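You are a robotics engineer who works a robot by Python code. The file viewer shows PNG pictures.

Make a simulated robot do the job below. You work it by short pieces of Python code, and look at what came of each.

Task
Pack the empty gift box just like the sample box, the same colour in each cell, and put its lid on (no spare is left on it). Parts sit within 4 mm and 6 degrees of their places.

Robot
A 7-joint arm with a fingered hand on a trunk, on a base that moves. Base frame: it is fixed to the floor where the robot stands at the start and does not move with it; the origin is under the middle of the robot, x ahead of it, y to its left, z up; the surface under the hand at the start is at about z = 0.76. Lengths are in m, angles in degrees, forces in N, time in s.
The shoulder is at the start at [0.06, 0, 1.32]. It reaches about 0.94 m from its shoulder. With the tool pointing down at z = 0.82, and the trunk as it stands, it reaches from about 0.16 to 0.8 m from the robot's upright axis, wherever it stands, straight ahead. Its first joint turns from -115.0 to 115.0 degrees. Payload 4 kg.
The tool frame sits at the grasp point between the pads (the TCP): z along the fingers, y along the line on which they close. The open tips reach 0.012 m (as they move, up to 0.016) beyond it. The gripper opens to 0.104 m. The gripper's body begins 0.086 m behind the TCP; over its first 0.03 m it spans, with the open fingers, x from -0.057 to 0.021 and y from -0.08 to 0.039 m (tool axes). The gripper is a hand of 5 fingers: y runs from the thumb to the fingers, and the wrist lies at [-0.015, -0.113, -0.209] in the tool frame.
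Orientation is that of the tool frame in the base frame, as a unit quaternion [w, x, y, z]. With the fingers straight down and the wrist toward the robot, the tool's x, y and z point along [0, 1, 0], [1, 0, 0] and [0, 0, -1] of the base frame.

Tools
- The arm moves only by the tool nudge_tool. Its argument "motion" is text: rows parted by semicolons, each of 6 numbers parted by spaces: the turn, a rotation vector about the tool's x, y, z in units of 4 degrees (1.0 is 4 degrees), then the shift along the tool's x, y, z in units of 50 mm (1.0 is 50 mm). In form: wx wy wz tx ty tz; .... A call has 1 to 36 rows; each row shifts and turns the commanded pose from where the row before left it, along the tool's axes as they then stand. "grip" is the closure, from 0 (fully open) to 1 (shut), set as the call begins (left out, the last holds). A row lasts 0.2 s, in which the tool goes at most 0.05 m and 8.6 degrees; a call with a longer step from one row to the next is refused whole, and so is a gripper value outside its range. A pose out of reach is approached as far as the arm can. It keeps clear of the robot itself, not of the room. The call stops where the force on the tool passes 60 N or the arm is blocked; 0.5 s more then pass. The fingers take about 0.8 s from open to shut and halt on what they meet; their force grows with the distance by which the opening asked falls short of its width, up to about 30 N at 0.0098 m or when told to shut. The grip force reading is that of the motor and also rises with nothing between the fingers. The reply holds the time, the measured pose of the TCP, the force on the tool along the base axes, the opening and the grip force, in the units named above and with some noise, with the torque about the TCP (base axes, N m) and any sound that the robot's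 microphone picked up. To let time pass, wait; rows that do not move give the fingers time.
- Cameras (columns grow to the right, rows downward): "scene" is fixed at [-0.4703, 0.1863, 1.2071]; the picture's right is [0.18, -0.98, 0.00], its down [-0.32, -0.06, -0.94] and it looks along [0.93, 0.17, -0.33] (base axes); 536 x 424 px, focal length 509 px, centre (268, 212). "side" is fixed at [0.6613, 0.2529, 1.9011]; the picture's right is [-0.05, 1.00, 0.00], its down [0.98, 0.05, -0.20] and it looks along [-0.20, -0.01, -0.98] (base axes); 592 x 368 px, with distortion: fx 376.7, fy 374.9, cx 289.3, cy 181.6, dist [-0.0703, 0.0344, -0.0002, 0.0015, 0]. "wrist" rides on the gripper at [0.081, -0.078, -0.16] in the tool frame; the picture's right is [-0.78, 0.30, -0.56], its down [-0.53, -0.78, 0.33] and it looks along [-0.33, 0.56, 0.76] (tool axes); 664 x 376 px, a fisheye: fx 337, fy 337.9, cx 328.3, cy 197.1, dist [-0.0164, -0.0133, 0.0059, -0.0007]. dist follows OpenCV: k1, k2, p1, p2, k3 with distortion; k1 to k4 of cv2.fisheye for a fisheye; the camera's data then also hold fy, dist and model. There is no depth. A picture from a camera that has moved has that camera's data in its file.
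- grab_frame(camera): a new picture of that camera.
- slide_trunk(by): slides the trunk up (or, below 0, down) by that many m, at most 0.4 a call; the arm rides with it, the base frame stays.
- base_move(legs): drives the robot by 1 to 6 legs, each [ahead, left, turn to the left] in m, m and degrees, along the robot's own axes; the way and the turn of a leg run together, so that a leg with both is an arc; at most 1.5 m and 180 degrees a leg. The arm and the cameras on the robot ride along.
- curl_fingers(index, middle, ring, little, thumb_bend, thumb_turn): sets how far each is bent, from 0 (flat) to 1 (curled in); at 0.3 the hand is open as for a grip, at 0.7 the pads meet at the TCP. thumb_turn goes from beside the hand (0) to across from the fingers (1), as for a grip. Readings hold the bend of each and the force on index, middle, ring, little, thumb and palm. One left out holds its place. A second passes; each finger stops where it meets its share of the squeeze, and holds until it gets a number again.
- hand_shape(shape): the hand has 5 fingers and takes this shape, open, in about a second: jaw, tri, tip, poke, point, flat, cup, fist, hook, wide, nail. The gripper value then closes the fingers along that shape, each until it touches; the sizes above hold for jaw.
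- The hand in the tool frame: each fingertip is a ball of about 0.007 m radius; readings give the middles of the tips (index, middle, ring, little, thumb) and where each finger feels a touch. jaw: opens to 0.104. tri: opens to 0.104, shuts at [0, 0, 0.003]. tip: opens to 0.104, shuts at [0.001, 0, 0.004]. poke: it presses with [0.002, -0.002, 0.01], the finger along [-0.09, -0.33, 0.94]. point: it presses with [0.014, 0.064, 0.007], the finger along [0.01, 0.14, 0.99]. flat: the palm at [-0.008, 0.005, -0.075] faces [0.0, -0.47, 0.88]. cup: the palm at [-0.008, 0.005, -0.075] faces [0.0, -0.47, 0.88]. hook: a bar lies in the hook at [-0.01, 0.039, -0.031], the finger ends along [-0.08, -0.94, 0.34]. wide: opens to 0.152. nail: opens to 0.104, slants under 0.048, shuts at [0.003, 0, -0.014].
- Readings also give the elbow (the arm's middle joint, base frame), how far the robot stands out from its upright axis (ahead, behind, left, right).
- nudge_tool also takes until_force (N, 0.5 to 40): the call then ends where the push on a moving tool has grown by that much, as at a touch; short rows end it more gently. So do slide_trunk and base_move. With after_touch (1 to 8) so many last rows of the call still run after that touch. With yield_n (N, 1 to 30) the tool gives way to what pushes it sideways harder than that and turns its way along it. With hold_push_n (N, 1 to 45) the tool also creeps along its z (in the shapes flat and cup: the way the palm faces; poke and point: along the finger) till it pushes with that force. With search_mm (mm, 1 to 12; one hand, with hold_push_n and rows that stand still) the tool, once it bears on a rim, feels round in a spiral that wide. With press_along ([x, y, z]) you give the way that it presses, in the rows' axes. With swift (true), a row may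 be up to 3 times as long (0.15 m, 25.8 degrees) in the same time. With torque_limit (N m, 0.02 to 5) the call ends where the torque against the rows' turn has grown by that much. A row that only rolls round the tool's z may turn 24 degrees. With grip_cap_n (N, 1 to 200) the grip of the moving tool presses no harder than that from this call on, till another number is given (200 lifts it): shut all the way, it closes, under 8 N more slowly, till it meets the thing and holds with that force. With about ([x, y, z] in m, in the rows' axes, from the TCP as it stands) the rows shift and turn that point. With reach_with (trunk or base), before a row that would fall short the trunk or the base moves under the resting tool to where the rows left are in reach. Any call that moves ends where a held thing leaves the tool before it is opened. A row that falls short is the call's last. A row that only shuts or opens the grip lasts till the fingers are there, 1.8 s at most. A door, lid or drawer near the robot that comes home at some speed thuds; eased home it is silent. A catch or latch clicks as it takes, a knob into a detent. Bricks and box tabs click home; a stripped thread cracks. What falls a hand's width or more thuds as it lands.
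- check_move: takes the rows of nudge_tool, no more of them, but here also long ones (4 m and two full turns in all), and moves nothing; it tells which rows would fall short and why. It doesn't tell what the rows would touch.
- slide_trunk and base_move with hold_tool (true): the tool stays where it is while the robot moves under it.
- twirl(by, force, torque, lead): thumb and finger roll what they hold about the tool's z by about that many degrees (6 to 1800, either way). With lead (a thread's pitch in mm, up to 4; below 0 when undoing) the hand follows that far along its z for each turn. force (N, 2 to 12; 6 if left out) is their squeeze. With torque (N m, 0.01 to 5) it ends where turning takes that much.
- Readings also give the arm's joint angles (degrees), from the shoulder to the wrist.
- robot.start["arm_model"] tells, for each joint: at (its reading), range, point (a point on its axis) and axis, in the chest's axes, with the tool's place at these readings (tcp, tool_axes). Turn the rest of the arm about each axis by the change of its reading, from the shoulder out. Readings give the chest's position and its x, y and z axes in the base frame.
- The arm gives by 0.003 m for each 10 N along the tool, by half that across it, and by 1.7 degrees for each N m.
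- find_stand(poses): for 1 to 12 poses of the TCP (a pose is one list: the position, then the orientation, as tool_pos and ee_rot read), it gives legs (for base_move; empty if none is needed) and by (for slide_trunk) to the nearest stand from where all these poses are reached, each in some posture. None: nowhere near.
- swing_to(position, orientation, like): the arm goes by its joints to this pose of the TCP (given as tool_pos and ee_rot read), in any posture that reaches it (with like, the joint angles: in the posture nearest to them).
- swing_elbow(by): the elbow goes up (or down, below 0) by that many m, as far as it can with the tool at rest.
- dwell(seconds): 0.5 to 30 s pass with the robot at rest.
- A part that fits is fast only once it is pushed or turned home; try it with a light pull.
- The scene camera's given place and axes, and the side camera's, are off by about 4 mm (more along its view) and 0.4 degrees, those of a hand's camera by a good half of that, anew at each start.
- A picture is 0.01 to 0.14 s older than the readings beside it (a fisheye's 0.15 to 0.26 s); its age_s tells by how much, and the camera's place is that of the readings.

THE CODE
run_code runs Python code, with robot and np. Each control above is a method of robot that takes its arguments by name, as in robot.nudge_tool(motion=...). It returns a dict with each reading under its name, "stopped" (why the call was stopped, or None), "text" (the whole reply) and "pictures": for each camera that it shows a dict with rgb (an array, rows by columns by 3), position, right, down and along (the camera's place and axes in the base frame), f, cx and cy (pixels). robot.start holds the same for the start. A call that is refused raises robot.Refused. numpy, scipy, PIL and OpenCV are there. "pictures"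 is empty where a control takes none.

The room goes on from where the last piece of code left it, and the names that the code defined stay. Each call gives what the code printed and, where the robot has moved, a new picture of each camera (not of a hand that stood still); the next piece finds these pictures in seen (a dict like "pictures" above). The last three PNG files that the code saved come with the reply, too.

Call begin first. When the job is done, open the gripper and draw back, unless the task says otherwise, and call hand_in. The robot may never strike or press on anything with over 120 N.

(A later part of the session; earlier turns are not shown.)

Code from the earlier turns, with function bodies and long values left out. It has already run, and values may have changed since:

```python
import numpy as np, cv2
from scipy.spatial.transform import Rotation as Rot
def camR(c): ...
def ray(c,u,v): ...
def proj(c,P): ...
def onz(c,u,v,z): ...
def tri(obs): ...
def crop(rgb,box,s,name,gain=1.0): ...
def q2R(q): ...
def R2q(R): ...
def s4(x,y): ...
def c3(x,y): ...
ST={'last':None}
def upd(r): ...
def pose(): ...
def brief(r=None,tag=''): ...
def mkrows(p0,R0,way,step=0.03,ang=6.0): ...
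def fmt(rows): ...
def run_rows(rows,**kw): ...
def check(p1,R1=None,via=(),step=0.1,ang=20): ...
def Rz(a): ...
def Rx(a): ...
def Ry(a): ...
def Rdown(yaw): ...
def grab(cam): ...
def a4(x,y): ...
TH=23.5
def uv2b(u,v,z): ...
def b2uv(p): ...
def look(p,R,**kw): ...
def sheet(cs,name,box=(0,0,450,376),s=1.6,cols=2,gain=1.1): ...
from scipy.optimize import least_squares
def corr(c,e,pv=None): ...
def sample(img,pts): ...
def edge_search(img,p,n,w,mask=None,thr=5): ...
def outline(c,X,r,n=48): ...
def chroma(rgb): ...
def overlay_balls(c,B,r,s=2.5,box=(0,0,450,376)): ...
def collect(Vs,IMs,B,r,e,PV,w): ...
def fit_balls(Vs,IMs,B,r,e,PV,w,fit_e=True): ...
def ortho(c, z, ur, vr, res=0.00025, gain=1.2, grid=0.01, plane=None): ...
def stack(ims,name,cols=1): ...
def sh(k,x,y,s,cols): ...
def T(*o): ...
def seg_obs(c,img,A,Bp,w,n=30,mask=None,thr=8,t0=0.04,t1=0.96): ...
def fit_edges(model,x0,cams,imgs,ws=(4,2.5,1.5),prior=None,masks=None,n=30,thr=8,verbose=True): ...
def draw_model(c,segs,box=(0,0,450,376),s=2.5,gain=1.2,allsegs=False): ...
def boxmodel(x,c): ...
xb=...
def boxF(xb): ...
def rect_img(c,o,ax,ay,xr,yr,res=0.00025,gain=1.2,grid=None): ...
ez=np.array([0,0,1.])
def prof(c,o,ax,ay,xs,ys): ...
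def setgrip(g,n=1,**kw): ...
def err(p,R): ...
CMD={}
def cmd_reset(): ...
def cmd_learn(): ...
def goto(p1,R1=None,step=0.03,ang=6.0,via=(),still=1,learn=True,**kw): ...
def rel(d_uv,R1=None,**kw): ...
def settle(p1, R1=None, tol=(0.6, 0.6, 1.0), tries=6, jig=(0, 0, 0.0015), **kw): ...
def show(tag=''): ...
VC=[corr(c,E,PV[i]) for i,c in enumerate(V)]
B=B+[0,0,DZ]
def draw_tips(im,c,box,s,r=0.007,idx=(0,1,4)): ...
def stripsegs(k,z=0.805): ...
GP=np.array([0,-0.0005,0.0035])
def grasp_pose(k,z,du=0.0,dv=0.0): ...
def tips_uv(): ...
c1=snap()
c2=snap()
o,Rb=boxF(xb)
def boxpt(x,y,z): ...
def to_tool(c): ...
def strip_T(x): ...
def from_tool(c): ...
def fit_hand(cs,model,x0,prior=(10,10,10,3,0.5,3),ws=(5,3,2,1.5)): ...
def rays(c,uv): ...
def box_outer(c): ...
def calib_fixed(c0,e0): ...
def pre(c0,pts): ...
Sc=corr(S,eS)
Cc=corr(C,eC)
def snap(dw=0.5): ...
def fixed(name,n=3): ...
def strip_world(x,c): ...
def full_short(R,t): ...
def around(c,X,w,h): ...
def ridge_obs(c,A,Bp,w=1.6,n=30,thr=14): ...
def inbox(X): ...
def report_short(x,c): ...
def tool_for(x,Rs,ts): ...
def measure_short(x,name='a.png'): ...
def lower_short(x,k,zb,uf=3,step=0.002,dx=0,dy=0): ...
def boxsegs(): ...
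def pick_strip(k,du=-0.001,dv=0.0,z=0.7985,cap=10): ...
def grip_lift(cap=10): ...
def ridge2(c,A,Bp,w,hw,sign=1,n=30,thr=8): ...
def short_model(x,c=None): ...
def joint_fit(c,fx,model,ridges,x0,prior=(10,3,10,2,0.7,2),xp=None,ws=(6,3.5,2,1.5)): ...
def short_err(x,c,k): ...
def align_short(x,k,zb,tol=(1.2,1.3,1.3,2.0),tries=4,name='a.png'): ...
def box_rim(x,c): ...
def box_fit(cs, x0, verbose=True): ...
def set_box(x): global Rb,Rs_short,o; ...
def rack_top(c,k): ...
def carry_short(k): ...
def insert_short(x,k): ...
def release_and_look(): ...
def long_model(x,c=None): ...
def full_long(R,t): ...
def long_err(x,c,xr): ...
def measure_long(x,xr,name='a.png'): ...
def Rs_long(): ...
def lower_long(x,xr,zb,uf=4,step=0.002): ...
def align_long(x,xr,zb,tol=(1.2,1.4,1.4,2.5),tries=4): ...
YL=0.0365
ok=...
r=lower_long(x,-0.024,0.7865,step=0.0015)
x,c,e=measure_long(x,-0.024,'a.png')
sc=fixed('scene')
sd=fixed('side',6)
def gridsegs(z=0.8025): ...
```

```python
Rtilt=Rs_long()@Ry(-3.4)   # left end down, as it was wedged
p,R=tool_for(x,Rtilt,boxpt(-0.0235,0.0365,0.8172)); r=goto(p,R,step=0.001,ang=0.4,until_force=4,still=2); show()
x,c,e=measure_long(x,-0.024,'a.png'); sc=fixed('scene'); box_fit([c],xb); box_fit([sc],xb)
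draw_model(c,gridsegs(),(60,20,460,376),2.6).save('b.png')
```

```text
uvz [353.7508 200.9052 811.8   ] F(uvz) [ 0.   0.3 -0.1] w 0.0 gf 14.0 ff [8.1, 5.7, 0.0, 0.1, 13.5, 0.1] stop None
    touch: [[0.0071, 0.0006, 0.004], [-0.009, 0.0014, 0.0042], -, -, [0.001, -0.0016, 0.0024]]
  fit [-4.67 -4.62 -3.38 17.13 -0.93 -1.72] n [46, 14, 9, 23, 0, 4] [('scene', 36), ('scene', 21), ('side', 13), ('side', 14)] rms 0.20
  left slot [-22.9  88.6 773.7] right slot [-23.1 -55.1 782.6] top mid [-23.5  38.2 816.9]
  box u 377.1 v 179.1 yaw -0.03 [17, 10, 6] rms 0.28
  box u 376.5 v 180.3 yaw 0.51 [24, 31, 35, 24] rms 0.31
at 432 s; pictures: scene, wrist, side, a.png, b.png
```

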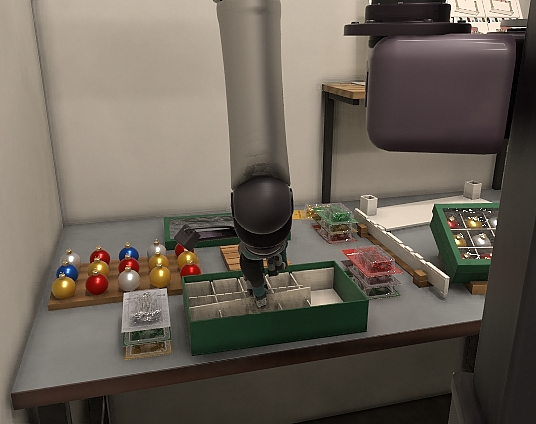

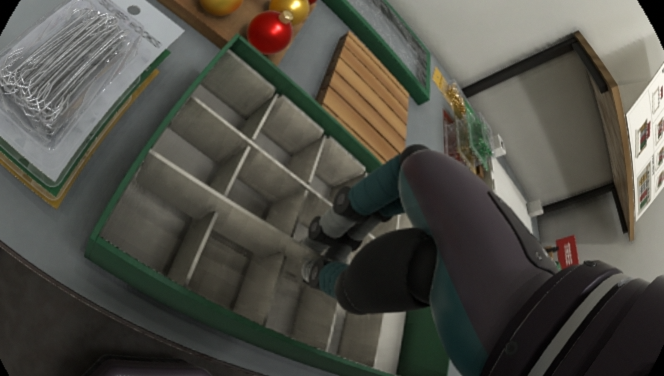

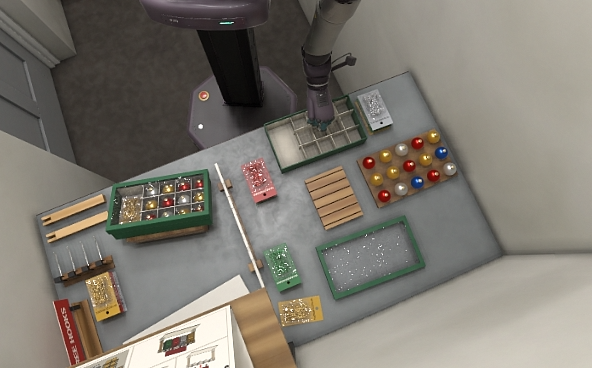

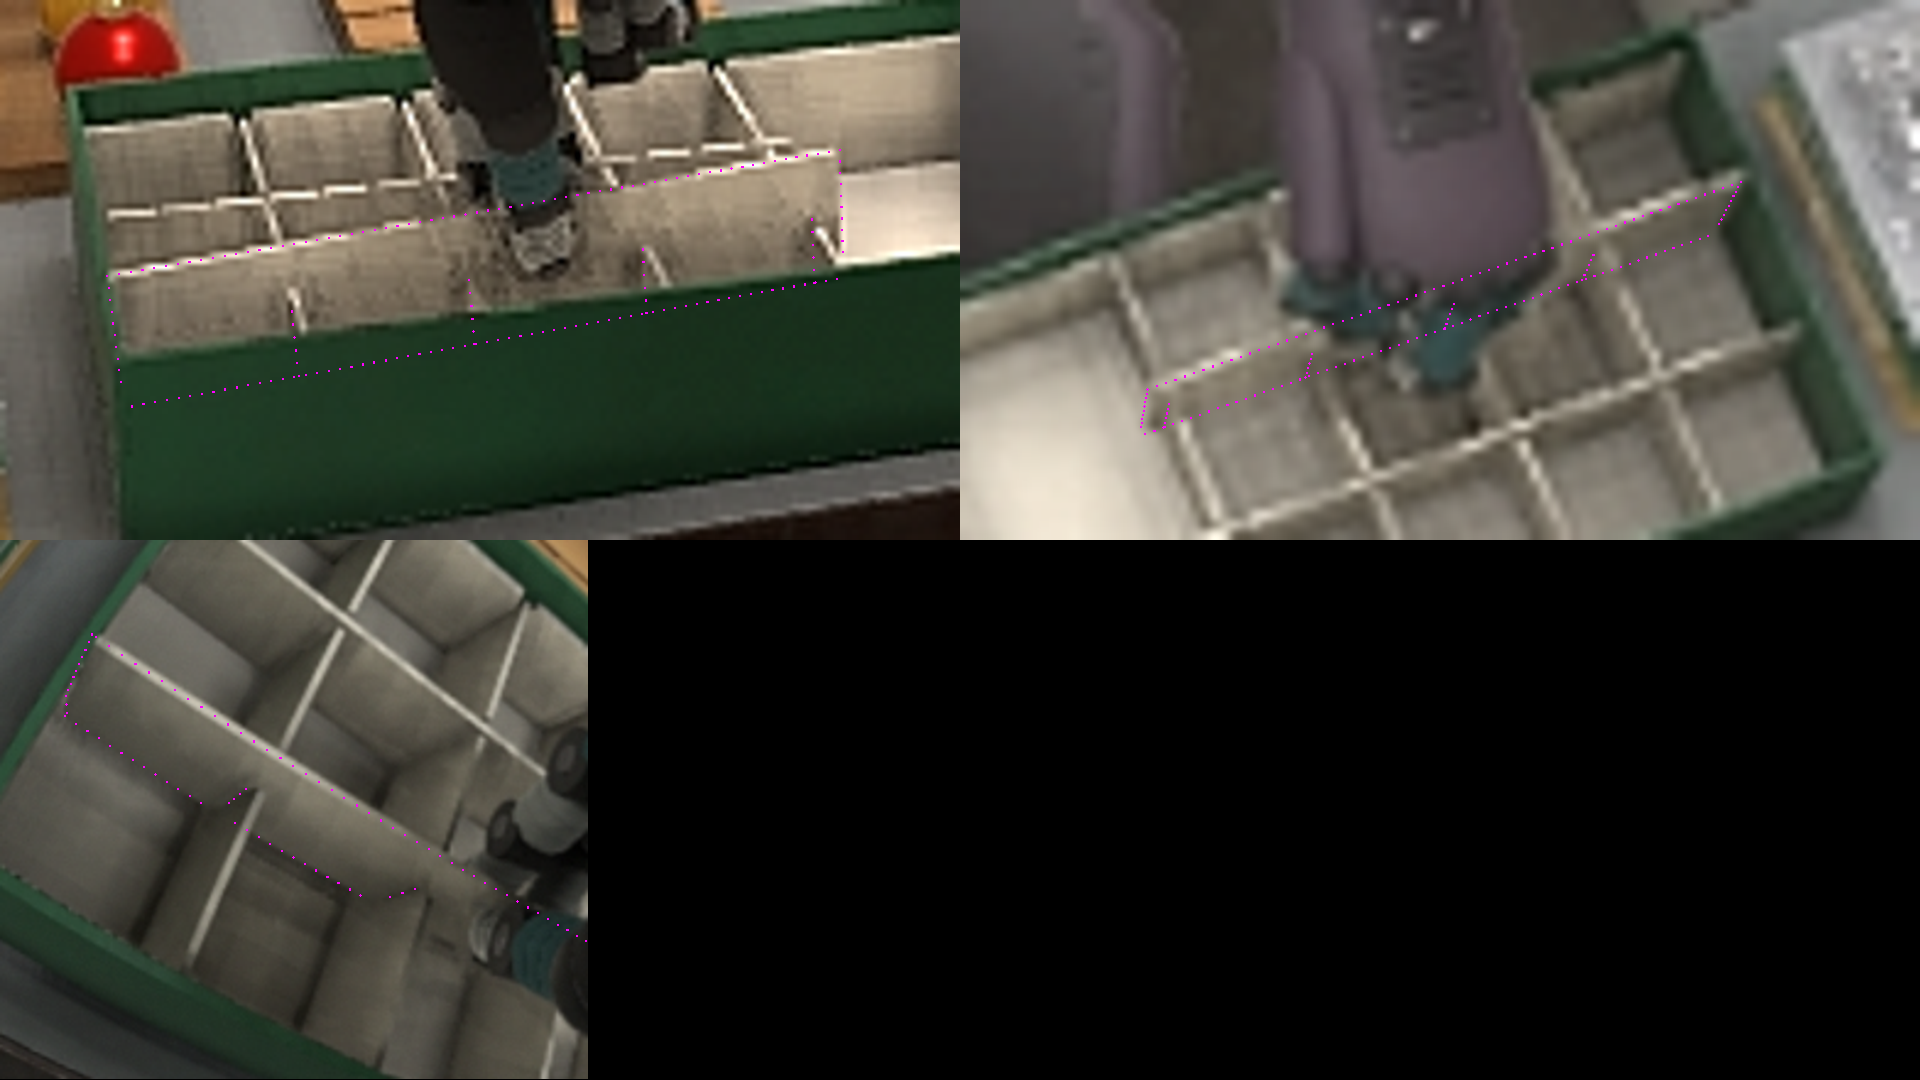

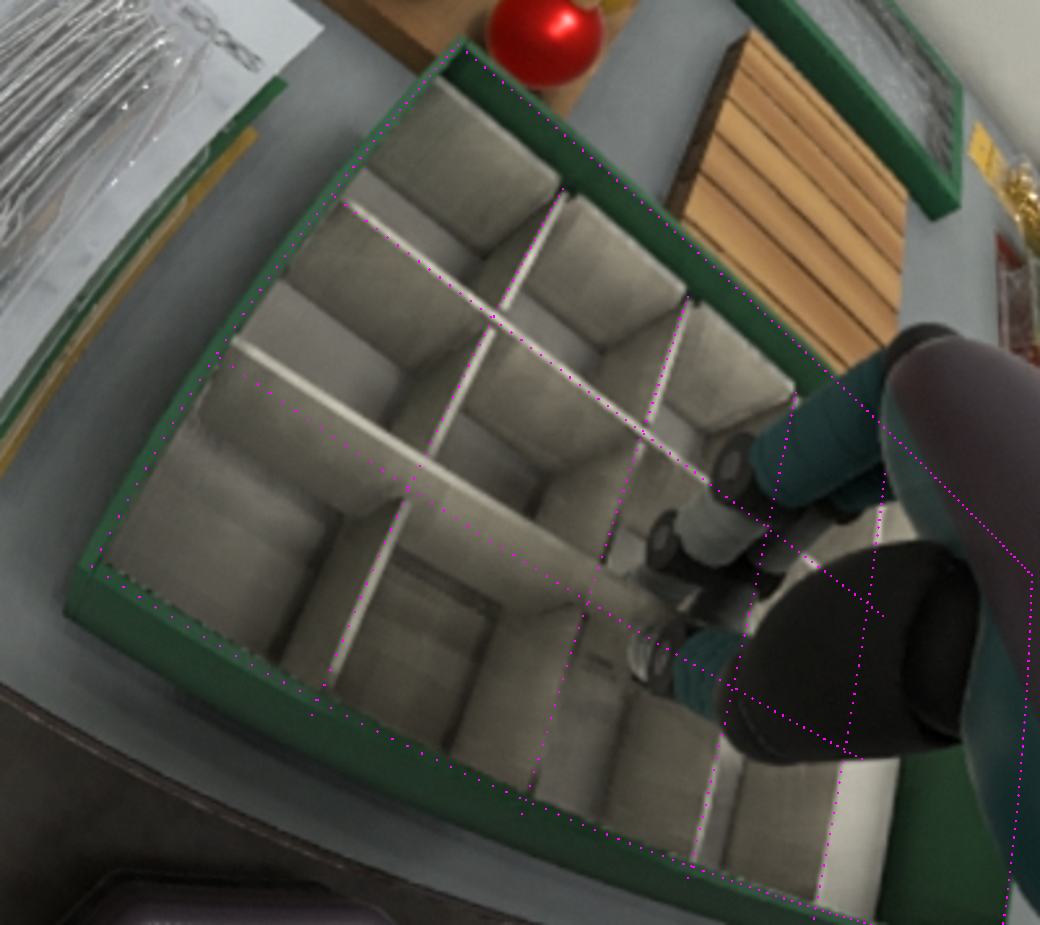

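```python
setgrip(0.9,2); rel([0,0,0.04],step=0.004,until_force=3); show()
goto(boxpt(0.055,-0.14,0.875),Rdown(TH),step=0.02); ca=snap()
goto(boxpt(0.05,-0.02,0.875),Rdown(TH+75),step=0.02); cb=snap()
X=boxpt(-0.024,-0.0542,0.80)
stack([crop(k['rgb'],around(k,X,130,130),7,'a.png',1.3) for k in (ca,cb)],'a.png',2)
stack([draw_model(k,gridsegs(),(0,0,400,376),2.3) for k in (ca,cb)],'b.png',2)
box_fit([ca,cb],xb)
```

```text
uvz [351.3107 201.312  852.5   ] F(uvz) [ 0.1 -0.3 -0.7] w 0.0094 gf 0.0 ff [0.1, 0.1, 0.1, 0.0, 0.0, 0.0] stop None
  box u 376.5 v 179.5 yaw 0.31 [33, 5, 5, 11, 11, 32] rms 0.33
at 442 s; pictures: scene, wrist, side, a.png, b.png
```

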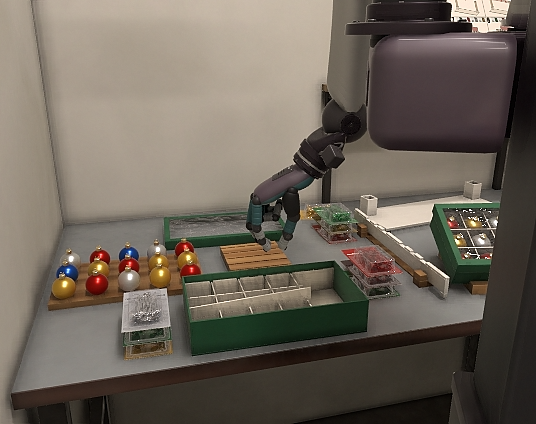

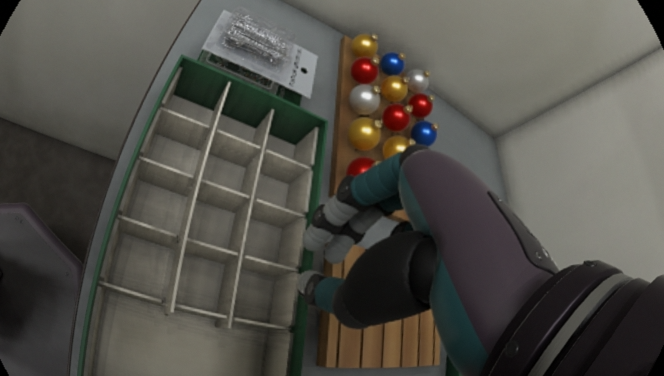

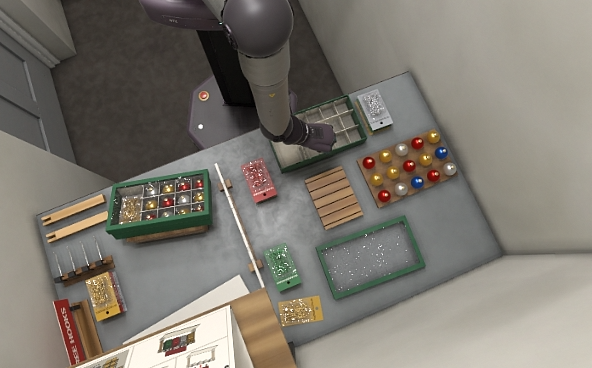

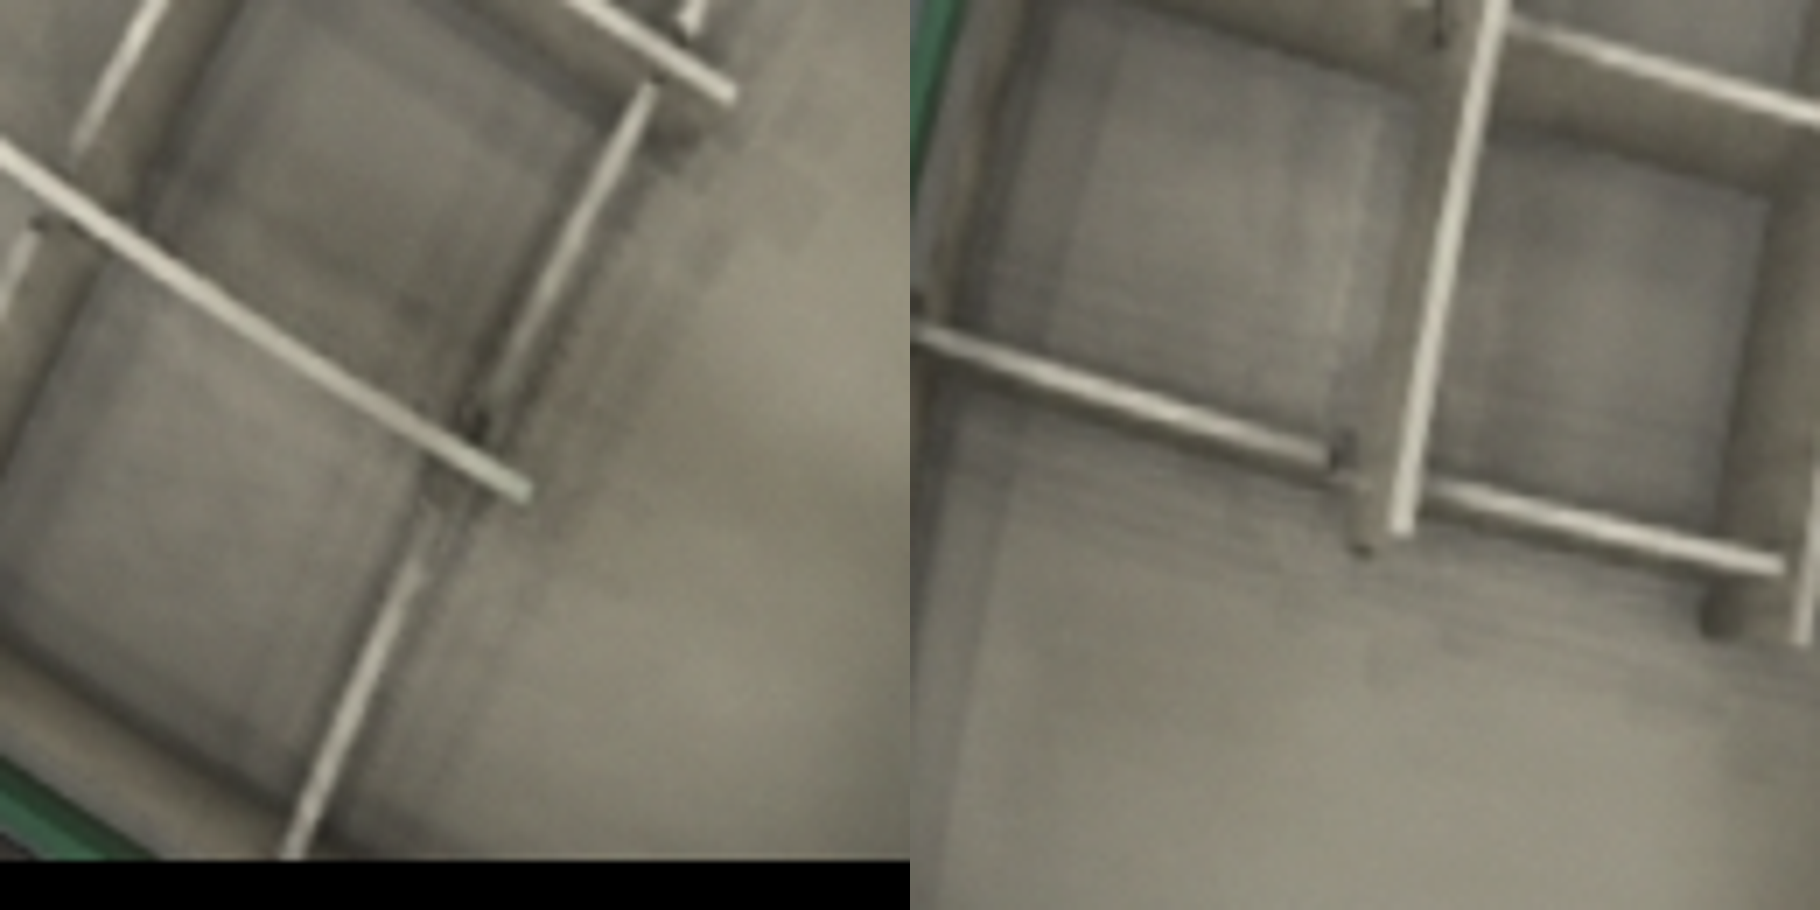

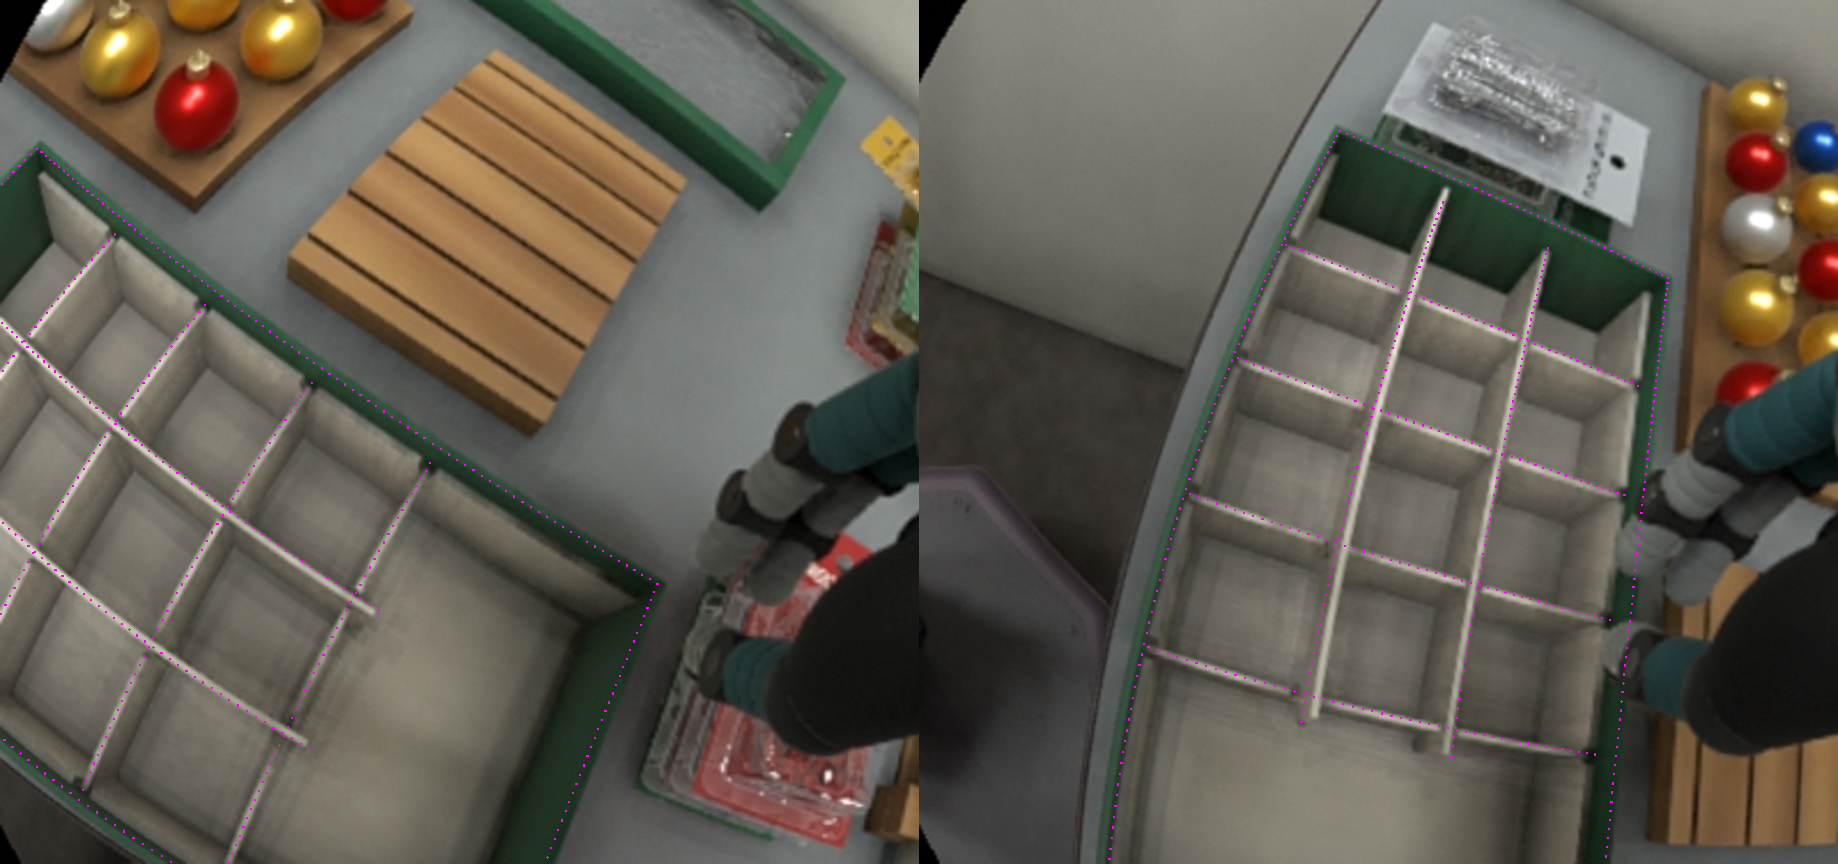

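```python
set_box([0.3765,0.1795,0.31])
ba=around(ca,X,130,130); bb=around(cb,X,130,130)
def pz(b,x,y,s=7): return (b[0]+(x+.5)/s-.5,b[1]+(y+.5)/s-.5)
for nm,a,b in (('held end',(528,495),(1403-910,533)),('first end',(735,99),(1803-910,642))):
    Xw,er=tri([(ca,*pz(ba,*a)),(cb,*pz(bb,*b))]); print(nm,inbox(Xw)*1000,er)
# top line of the cocked strip from both views and the scene camera
sc=fixed('scene')
def line_fit(cams,A,Bp):
    x0=np.array([A[0],A[2],Bp[0],Bp[2]]); x=x0.copy()
    for w in (4,2):
        ob=[]
        for k in cams:
            P0,P1=boxpt(x[0],A[1],x[1]),boxpt(x[2],Bp[1],x[3])
            q=ridge2(k,P0,P1,w,2.5,1,80) if k.get('model')=='fisheye' else ridge_obs(k,P0,P1,w/2,80)
            q=q[(q[:,0]>3)&(q[:,1]<372)]; ob.append((k,rays(k,q)@camR(k)))
        def res(x):
            P0,P1=boxpt(x[0],A[1],x[1]),boxpt(x[2],Bp[1],x[3]); out=[]
            for k,rr in ob: n=np.cross(P0-k['position'],P1-k['position']); out.append(rr@(n/np.linalg.norm(n))*k['f'])
            return np.concatenate(out)
        x=least_squares(res,x,x_scale=.001,loss='cauchy',f_scale=.3).x
    return x*1000
print('near strip: x,z left; x,z right',line_fit([ca,cb,sc],(-.024,.0898,.8137),(-.024,-.0542,.8226)))
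print('far strip',line_fit([ca,cb,sc],(.024,.0898,.8025),(.024,-.0542,.8025)))
```

```text
held end [-22.3984 -61.0032 824.6658] [0.53, 0.55]
first end [ 22.2365 -62.0469 805.1548] [0.07, 0.07]
near strip: x,z left; x,z right [-24.8036 814.1733 -22.5221 822.0164]
far strip [ 23.743  802.0997  22.8865 802.6017]
at 442 s; pictures: none, as the robot has not moved
```

```python
Rg=Rdown(TH+xb[2]+0.9)@Rx(-3)@Ry(-5)
pg=boxpt(-0.0229,-0.030,0.8207-0.0075)-Rg@GP
setgrip(0.75); setgrip(0.9,2)
goto(pg+[0,0,0.04],Rg,step=0.02); goto(pg+[0,0,0.02],Rg,step=0.01); r=goto(pg,Rg,step=0.002,until_force=3); show()
if not r['stopped']:
    setgrip(1.0,3,grip_cap_n=10); show('grip'); print(tips_uv().round(1))
    r=goto(CMD['p']+Rb@np.array([-0.002,0,0]),Rz(-0.9)@CMD['R'],step=0.0007,ang=0.3,until_force=4); show('shift')
    sc=fixed('scene'); c=snap(); sd=fixed('side'); box_fit([c],xb); box_fit([sc],xb)
    print(line_fit([c,sc,sd],(-.024,.0898,.8137),(-.024,-.0542,.8226)),line_fit([c,sc,sd],(.024,.0898,.8025),(.024,-.0542,.8025)))
    crop(sc['rgb'],(170,240,380,350),7,'a.png',1.2)
```

```text
uvz [352.1786 149.1387 817.4   ] F(uvz) [ 0.6  0.6 -0.3] w 0.0113 gf 0.0 ff [0.1, 0.0, 0.1, 0.1, 0.0, 0.1] stop None
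grip uvz [352.0869 149.1785 817.1   ] F(uvz) [ 0.  -0.9  0. ] w 0.0013 gf 9.9 ff [3.8, 4.2, 0.1, 0.0, 8.2, 0.0] stop None
    touch: [[0.0086, 0.0007, 0.0034], [-0.0089, 0.0015, 0.0031], -, -, [-0.0002, -0.0009, 0.0031]]
[[357.9 157.9 813.7]
 [358.5 140.7 814.4]
 [345.4 148.8 814.7]]
shift uvz [351.421  149.9042 815.9   ] F(uvz) [ 0.1 -0.1  0.5] w 0.0014 gf 10.3 ff [3.6, 4.3, 0.0, 0.0, 8.0, 0.1] stop None
    touch: [[0.0087, 0.0009, 0.0032], [-0.0094, 0.0008, 0.0032], -, -, [0.0001, -0.0008, 0.0032]]
  box u 376.8 v 179.6 yaw -0.15 [23, 31, 12, 11] rms 0.37
  box u 375.7 v 180.7 yaw 0.47 [25, 29, 27, 21] rms 0.29
[-23.3746 812.6988 -24.5152 820.78  ] [ 24.8854 802.048   23.1728 802.3178]
at 454 s; pictures: scene, wrist, side, a.png
```

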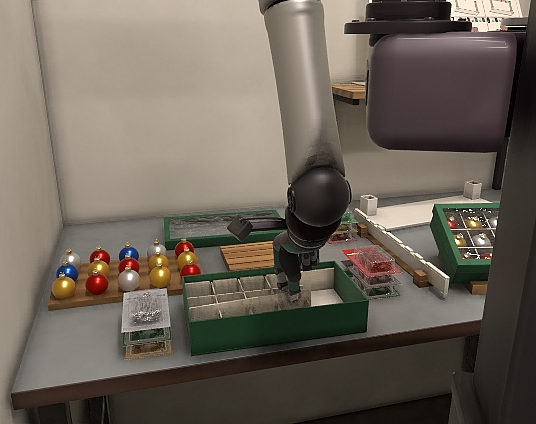

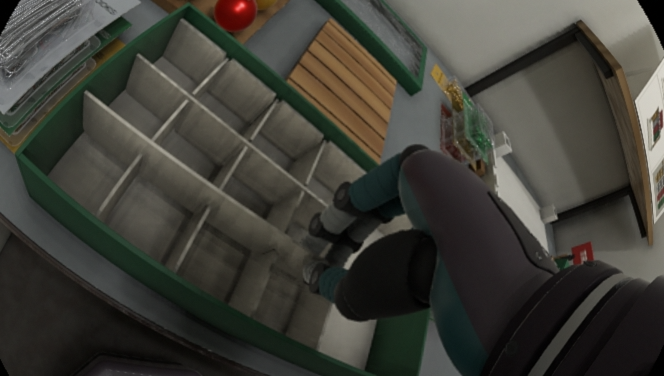

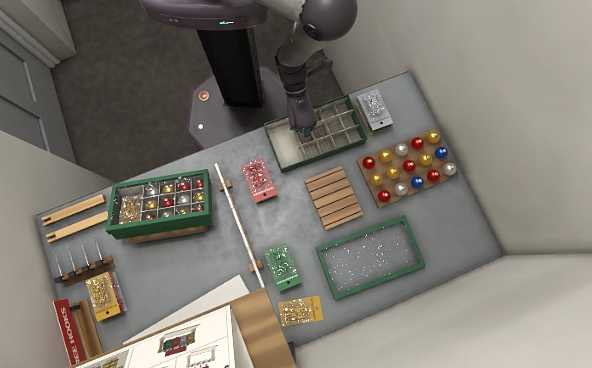

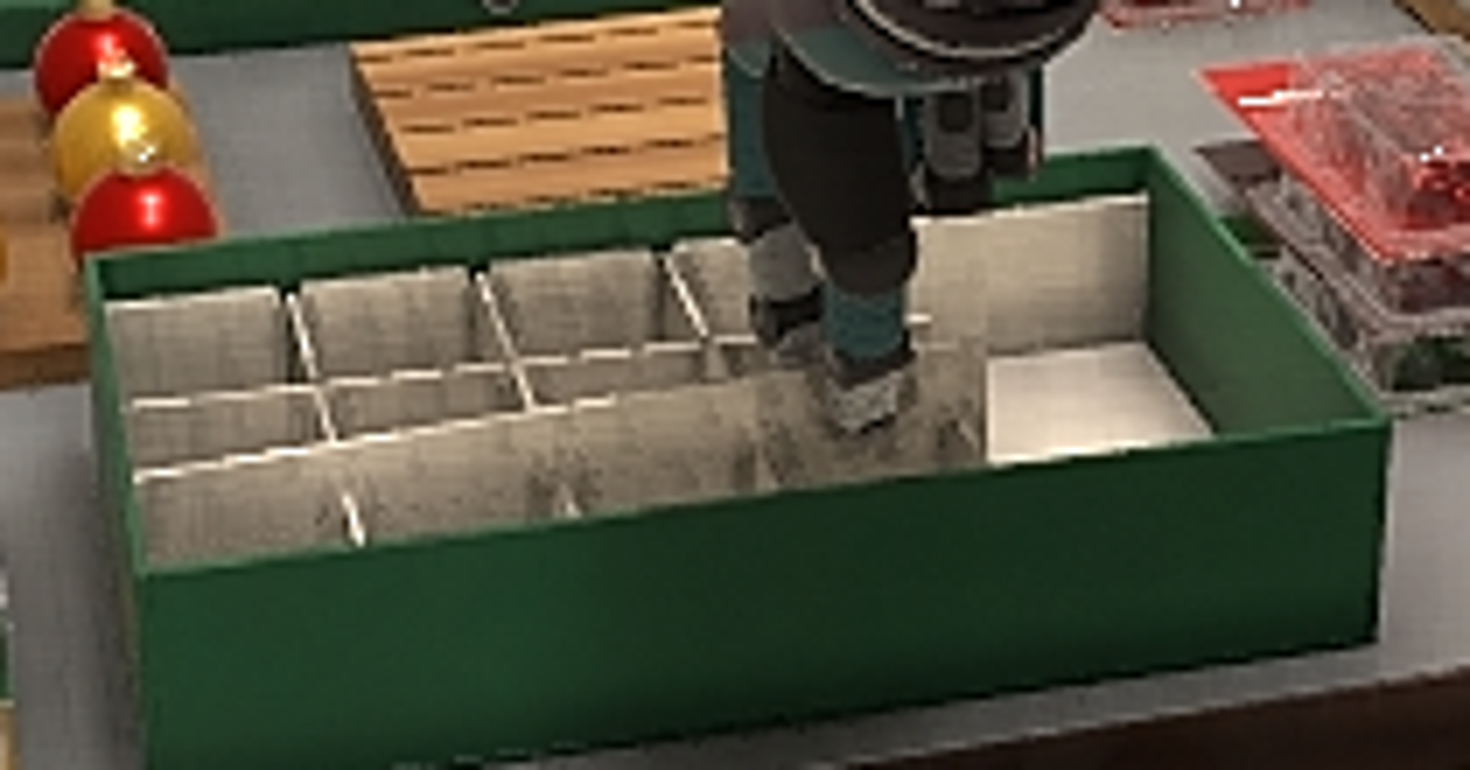

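```python
Rn=Rot.from_rotvec(Rb[:,0]*np.radians(3.2)).as_matrix()@CMD['R']
print('check right end goes down:',(Rot.from_rotvec(Rb[:,0]*np.radians(3.2)).as_matrix()@(-Rb[:,1]))[2])
r=goto(CMD['p']+[0,0,-0.007],Rn,step=0.001,ang=0.5,until_force=4,still=2); show('level')
sc=fixed('scene'); c=snap(); sd=fixed('side')
print(line_fit([c,sc,sd],(-.024,.0898,.8125),(-.024,-.0542,.8125)),line_fit([c,sc,sd],(.024,.0898,.8025),(.024,-.0542,.8025)))
crop(sc['rgb'],(170,240,380,350),7,'a.png',1.2)
```

```text
check right end goes down: -0.055821504993163795
level uvz [351.1578 149.8006 810.1   ] F(uvz) [ 0.3 -0.3  0.4] w 0.0012 gf 10.2 ff [4.0, 4.4, 0.0, 0.2, 8.2, 0.0] stop None
    touch: [[0.009, 0.001, 0.0027], [-0.0097, 0.0009, 0.0035], -, -, [0.0003, -0.0008, 0.0031]]
[-22.816  811.6157 -24.6651 812.2359] [ 24.7715 802.028   23.3896 801.8833]
at 457 s; pictures: scene, wrist, side, a.png
```

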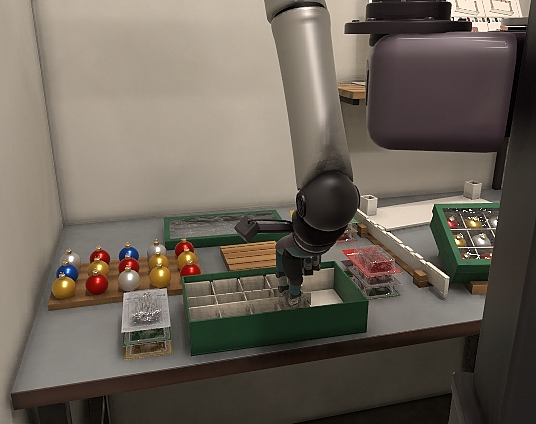

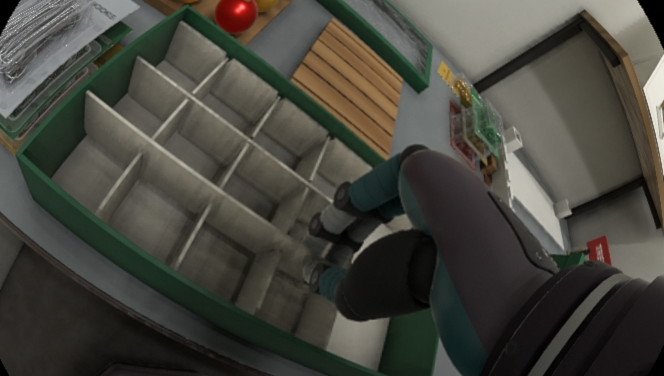

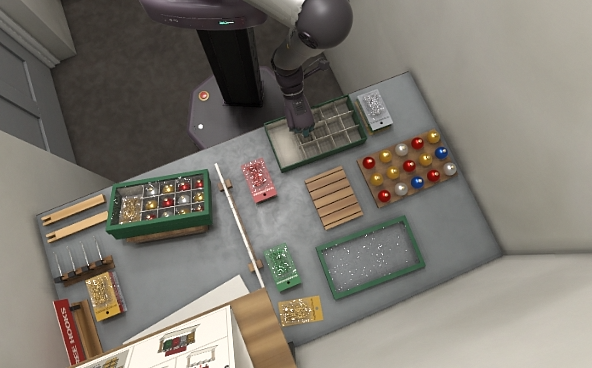

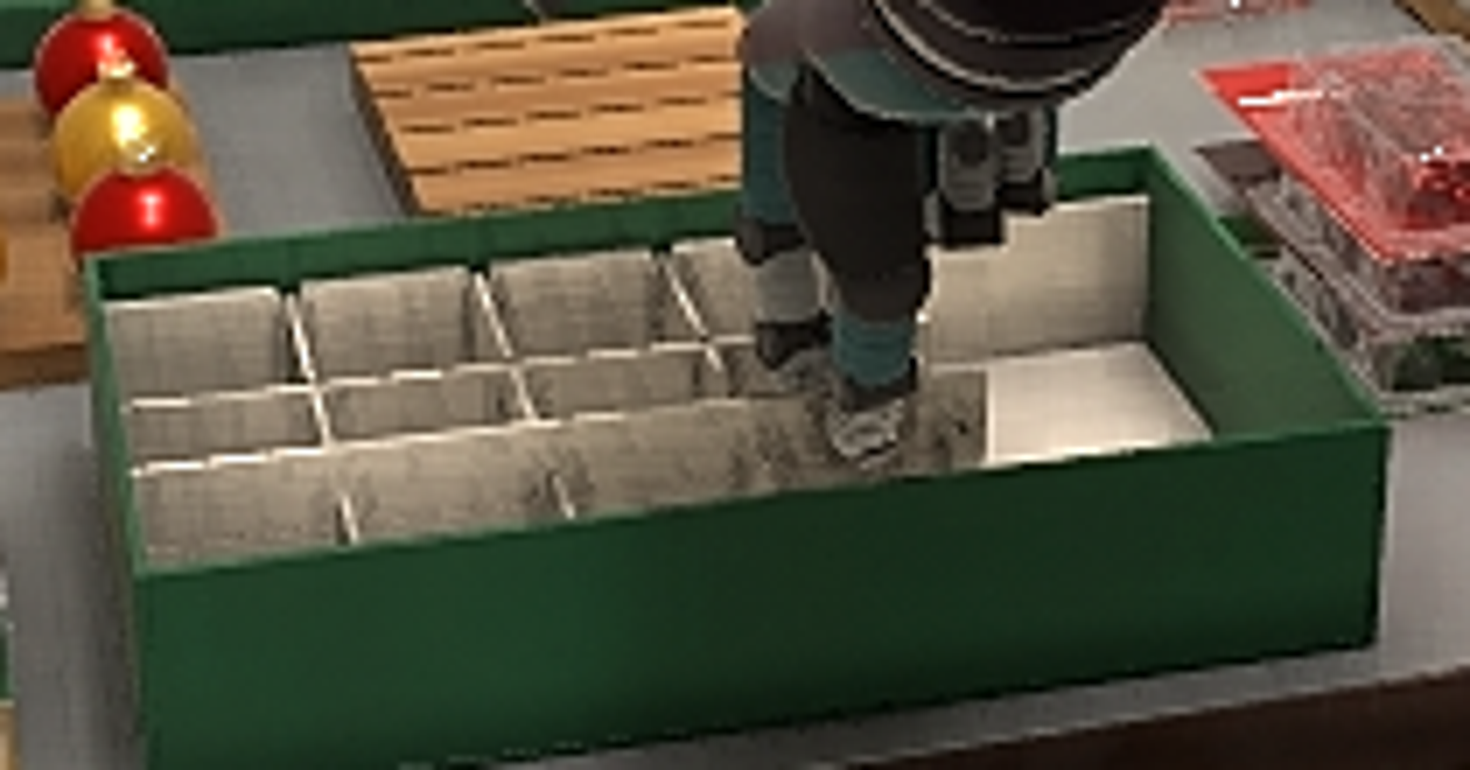

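```python
r=goto(CMD['p']+[0,0,-0.0105],None,step=0.0015,until_force=4,still=2); show('down')
setgrip(0.9,2); rel([0,0,0.04],step=0.004,until_force=3); show()
goto(boxpt(0.05,-0.02,0.875),Rdown(TH+75),step=0.02); cb=snap()
goto(boxpt(0.03,-0.05,0.88),Rdown(TH),step=0.02); ca=snap(); sc=fixed('scene'); sd=fixed('side')
set_box(box_fit([ca,cb],xb))
print(line_fit([ca,cb,sc],(-.024,.0898,.8025),(-.024,-.0542,.8025)),line_fit([ca,cb,sc],(.024,.0898,.8025),(.024,-.0542,.8025)))
stack([draw_model(k,gridsegs(),(0,0,400,376),2.3) for k in (ca,cb)],'b.png',2)
```

```text
down uvz [351.5566 150.7176 798.9   ] F(uvz) [ 1.  -0.3  0.5] w 0.0 gf 10.0 ff [3.7, 4.4, 0.2, 0.0, 8.2, 0.1] stop None
    touch: [[0.0083, 0.0014, 0.0036], [-0.0077, 0.0012, 0.004], -, -, [-0.0011, -0.0013, 0.0035]]
 uvz [350.1809 148.8078 839.    ] F(uvz) [ 0.7 -0.5 -0.6] w 0.0108 gf 0.1 ff [0.1, 0.0, 0.0, 0.0, 0.0, 0.0] stop None
  box u 376.3 v 180.8 yaw -0.31 [25, 27, 13, 6, 10, 26, 30] rms 0.44
[-24.8536 801.5413 -24.1903 802.3342] [ 23.8342 801.4558  23.8416 801.3582]
at 470 s; pictures: scene, wrist, side, b.png
```

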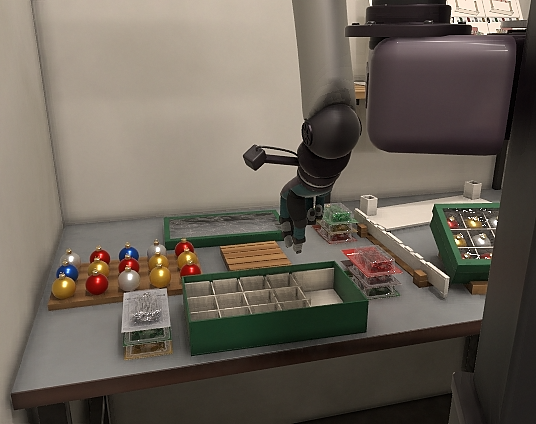

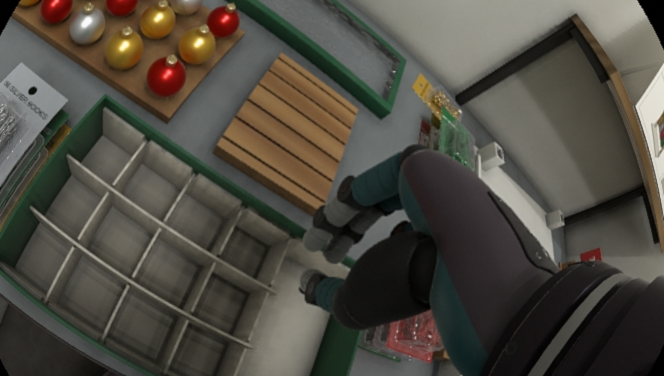

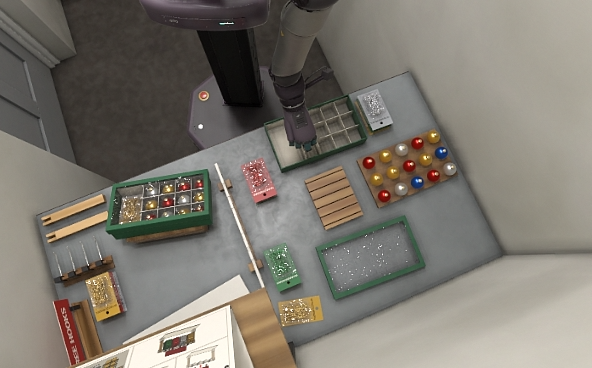

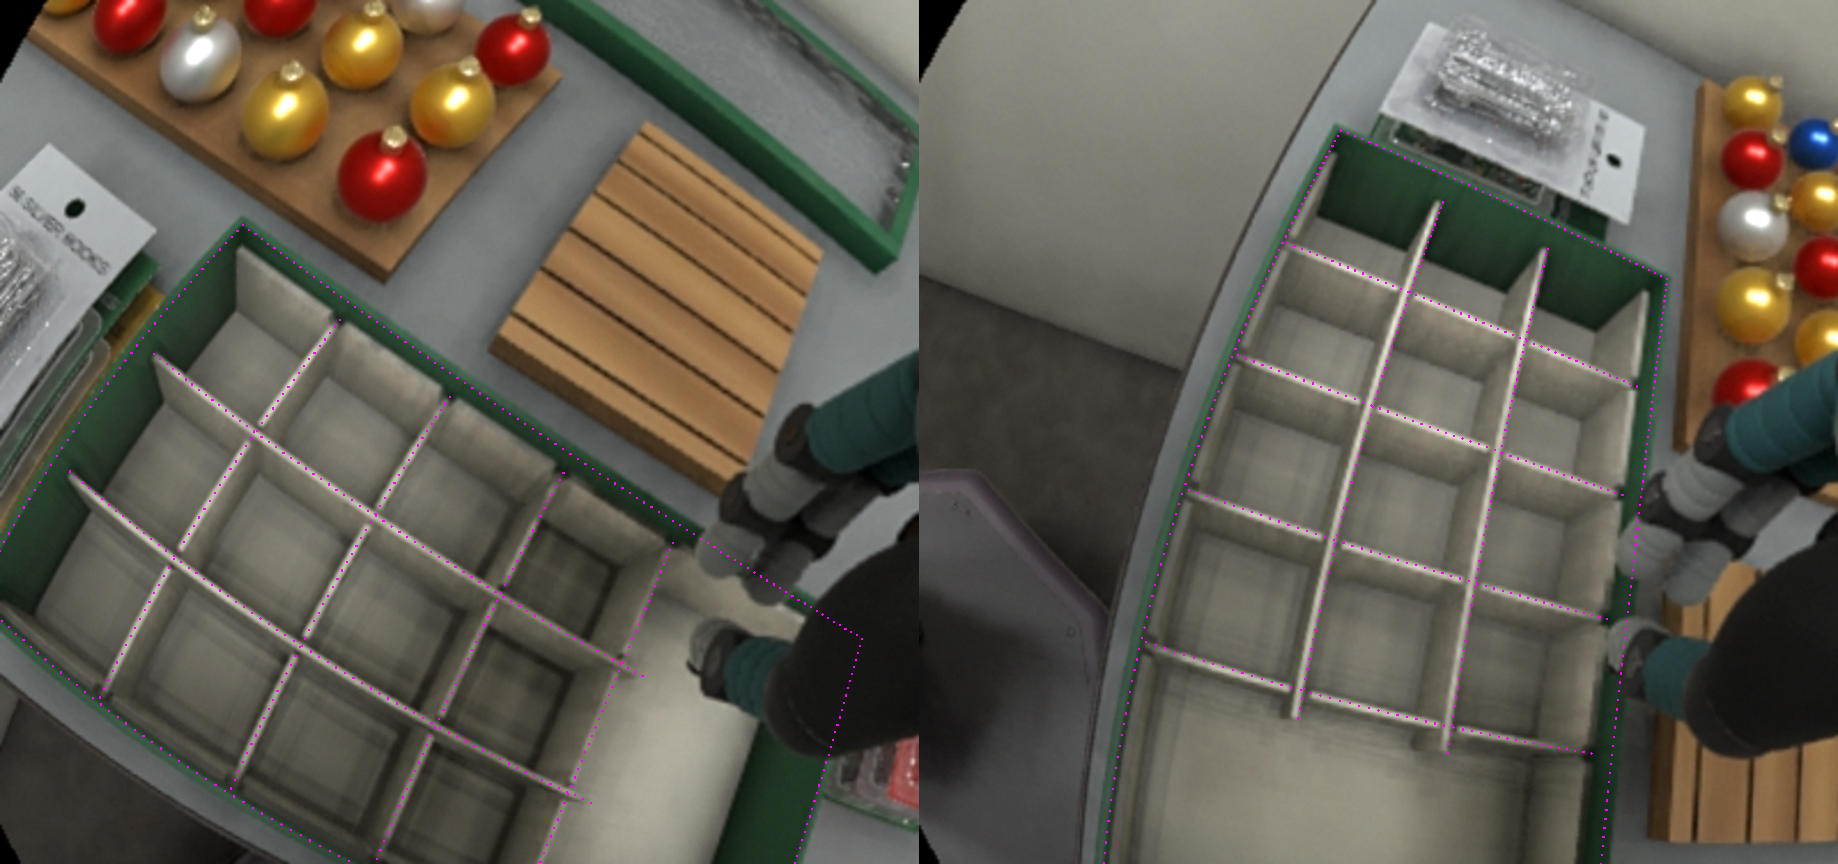

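```python
def virt(c,X,half=0.035,n=420,gain=1.2):
    d=X-np.array(c['position']); d/=np.linalg.norm(d); ax=np.cross(d,[0,0,1.]); ax/=np.linalg.norm(ax); ay=np.cross(ax,d)
    return rect_img(c,X,ax,ay,(-half,half),(-half,half),2*half/n,gain,grid=0.01)
ims=[virt(c1,B[0]+ez*.01),virt(c2,B[5]+ez*.01),virt(VC[9],B[2]+ez*.01),virt(VC[10],B[0]+ez*.01),virt(VC[11],B[0]+ez*.01),virt(Cc,B[4]+ez*.01),virt(Cc,B[10]+ez*.01),virt(VC[14],B[1]+ez*.01)]
stack(ims,'a.png',4)
for k,i in ((c1,0),(c2,5),(VC[9],2),(VC[10],0),(VC[11],0),(Cc,4),(Cc,10),(VC[14],1)):
    d=B[i]-np.array(k['position']); print(round(np.degrees(np.arcsin(-d[2]/np.linalg.norm(d)))),end=' ')
```

```text
53 43 37 37 43 26 23 84
at 470 s; pictures: a.png
```

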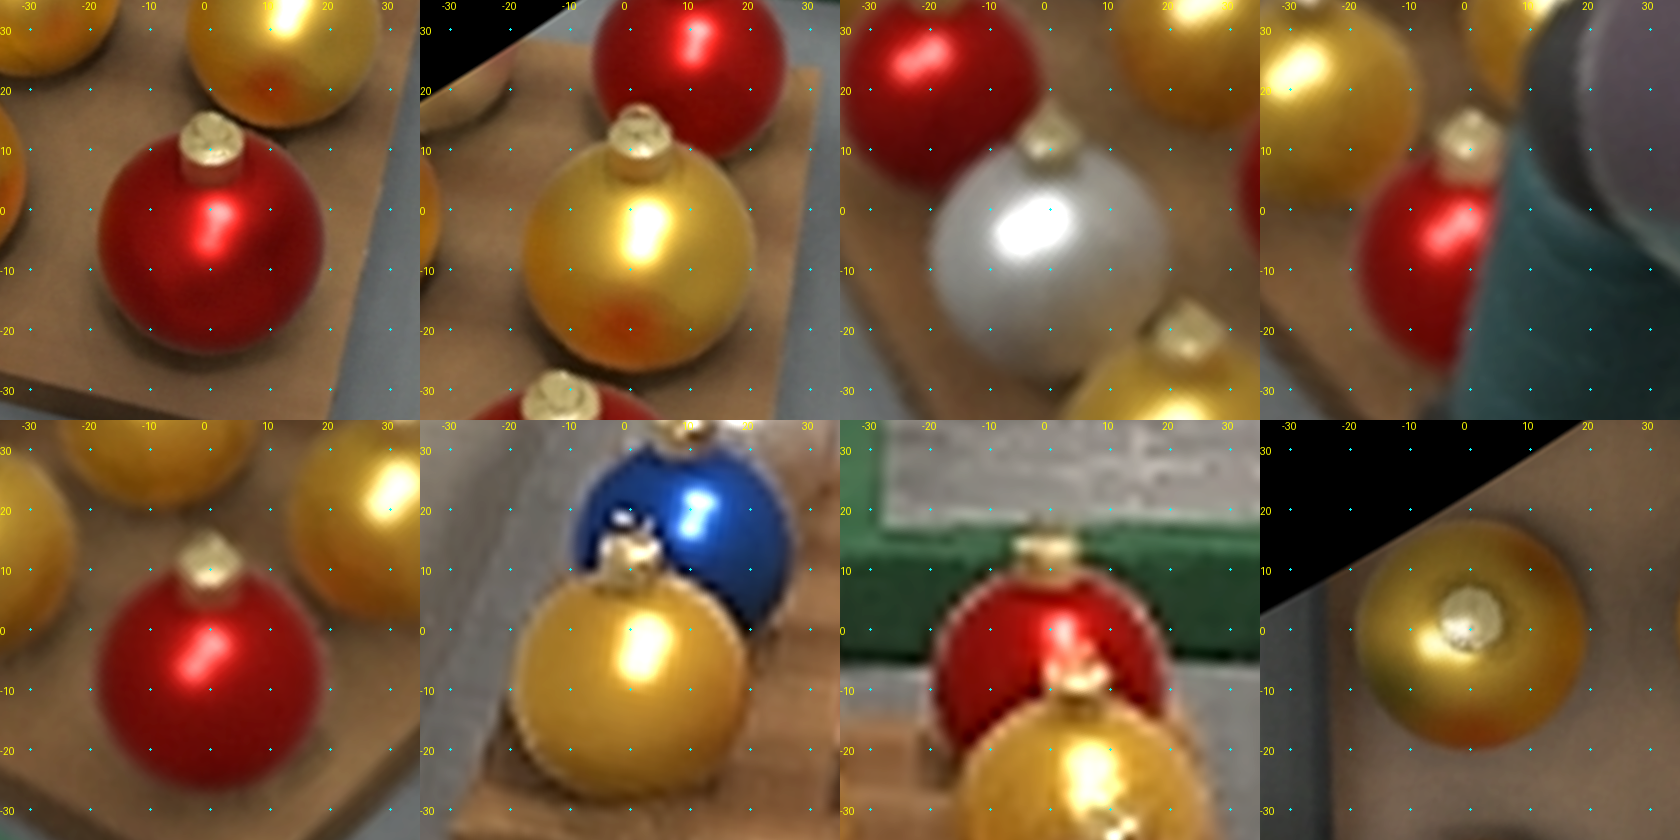

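```python
stack([ortho(VC[6],0.76,(0.45,0.75),(0.44,0.62),0.0004,grid=0.02),ortho(VC[7],0.76,(0.25,0.55),(0.44,0.62),0.0004,grid=0.02),ortho(VC[8],0.76,(0.25,0.55),(0.44,0.62),0.0004,grid=0.02),ortho(Sc,0.76,(0.45,0.75),(0.44,0.62),0.0004,grid=0.02)],'a.png',4)
def Rball(psi,roll=0,pitch=0): return Rdown(TH+psi)@Rx(pitch)@Ry(roll)
def ps(p,R): return [float(v) for v in p]+R2q(R)
for nm,poses in {'B14':[ps(B[14]+ez*.027,Rball(25,20))],'B14b':[ps(B[14]+ez*.027,Rball(35,15))],'B13':[ps(B[13]+ez*.027,Rball(35,0))],'B13b':[ps(B[13]+ez*.027,Rball(35,15))],
  'all':[ps(B[14]+ez*.027,Rball(25,20)),ps(B[13]+ez*.027,Rball(35,0)),ps(boxpt(-.048,-.03,.809),Rball(90)),ps(boxpt(-.048,.114,.809),Rball(45)),ps(boxpt(0,.114,.809),Rball(0))]}.items():
    print(nm,robot.find_stand(poses=poses)['text'])
```

```text
B14 legs: [[0.15, 0.15, 0.0]]
by: 0.0
B14b legs: [[0.075, 0.15, 0.0]]
by: -0.1
B13 legs: [[0.075, 0.15, 0.0]]
by: 0.0
B13b legs: [[0.0, 0.15, 0.0]]
by: -0.1
all legs: [[0.0, 0.225, 0.0]]
by: 0.0
at 470 s; pictures: scene, wrist, side, a.png
```

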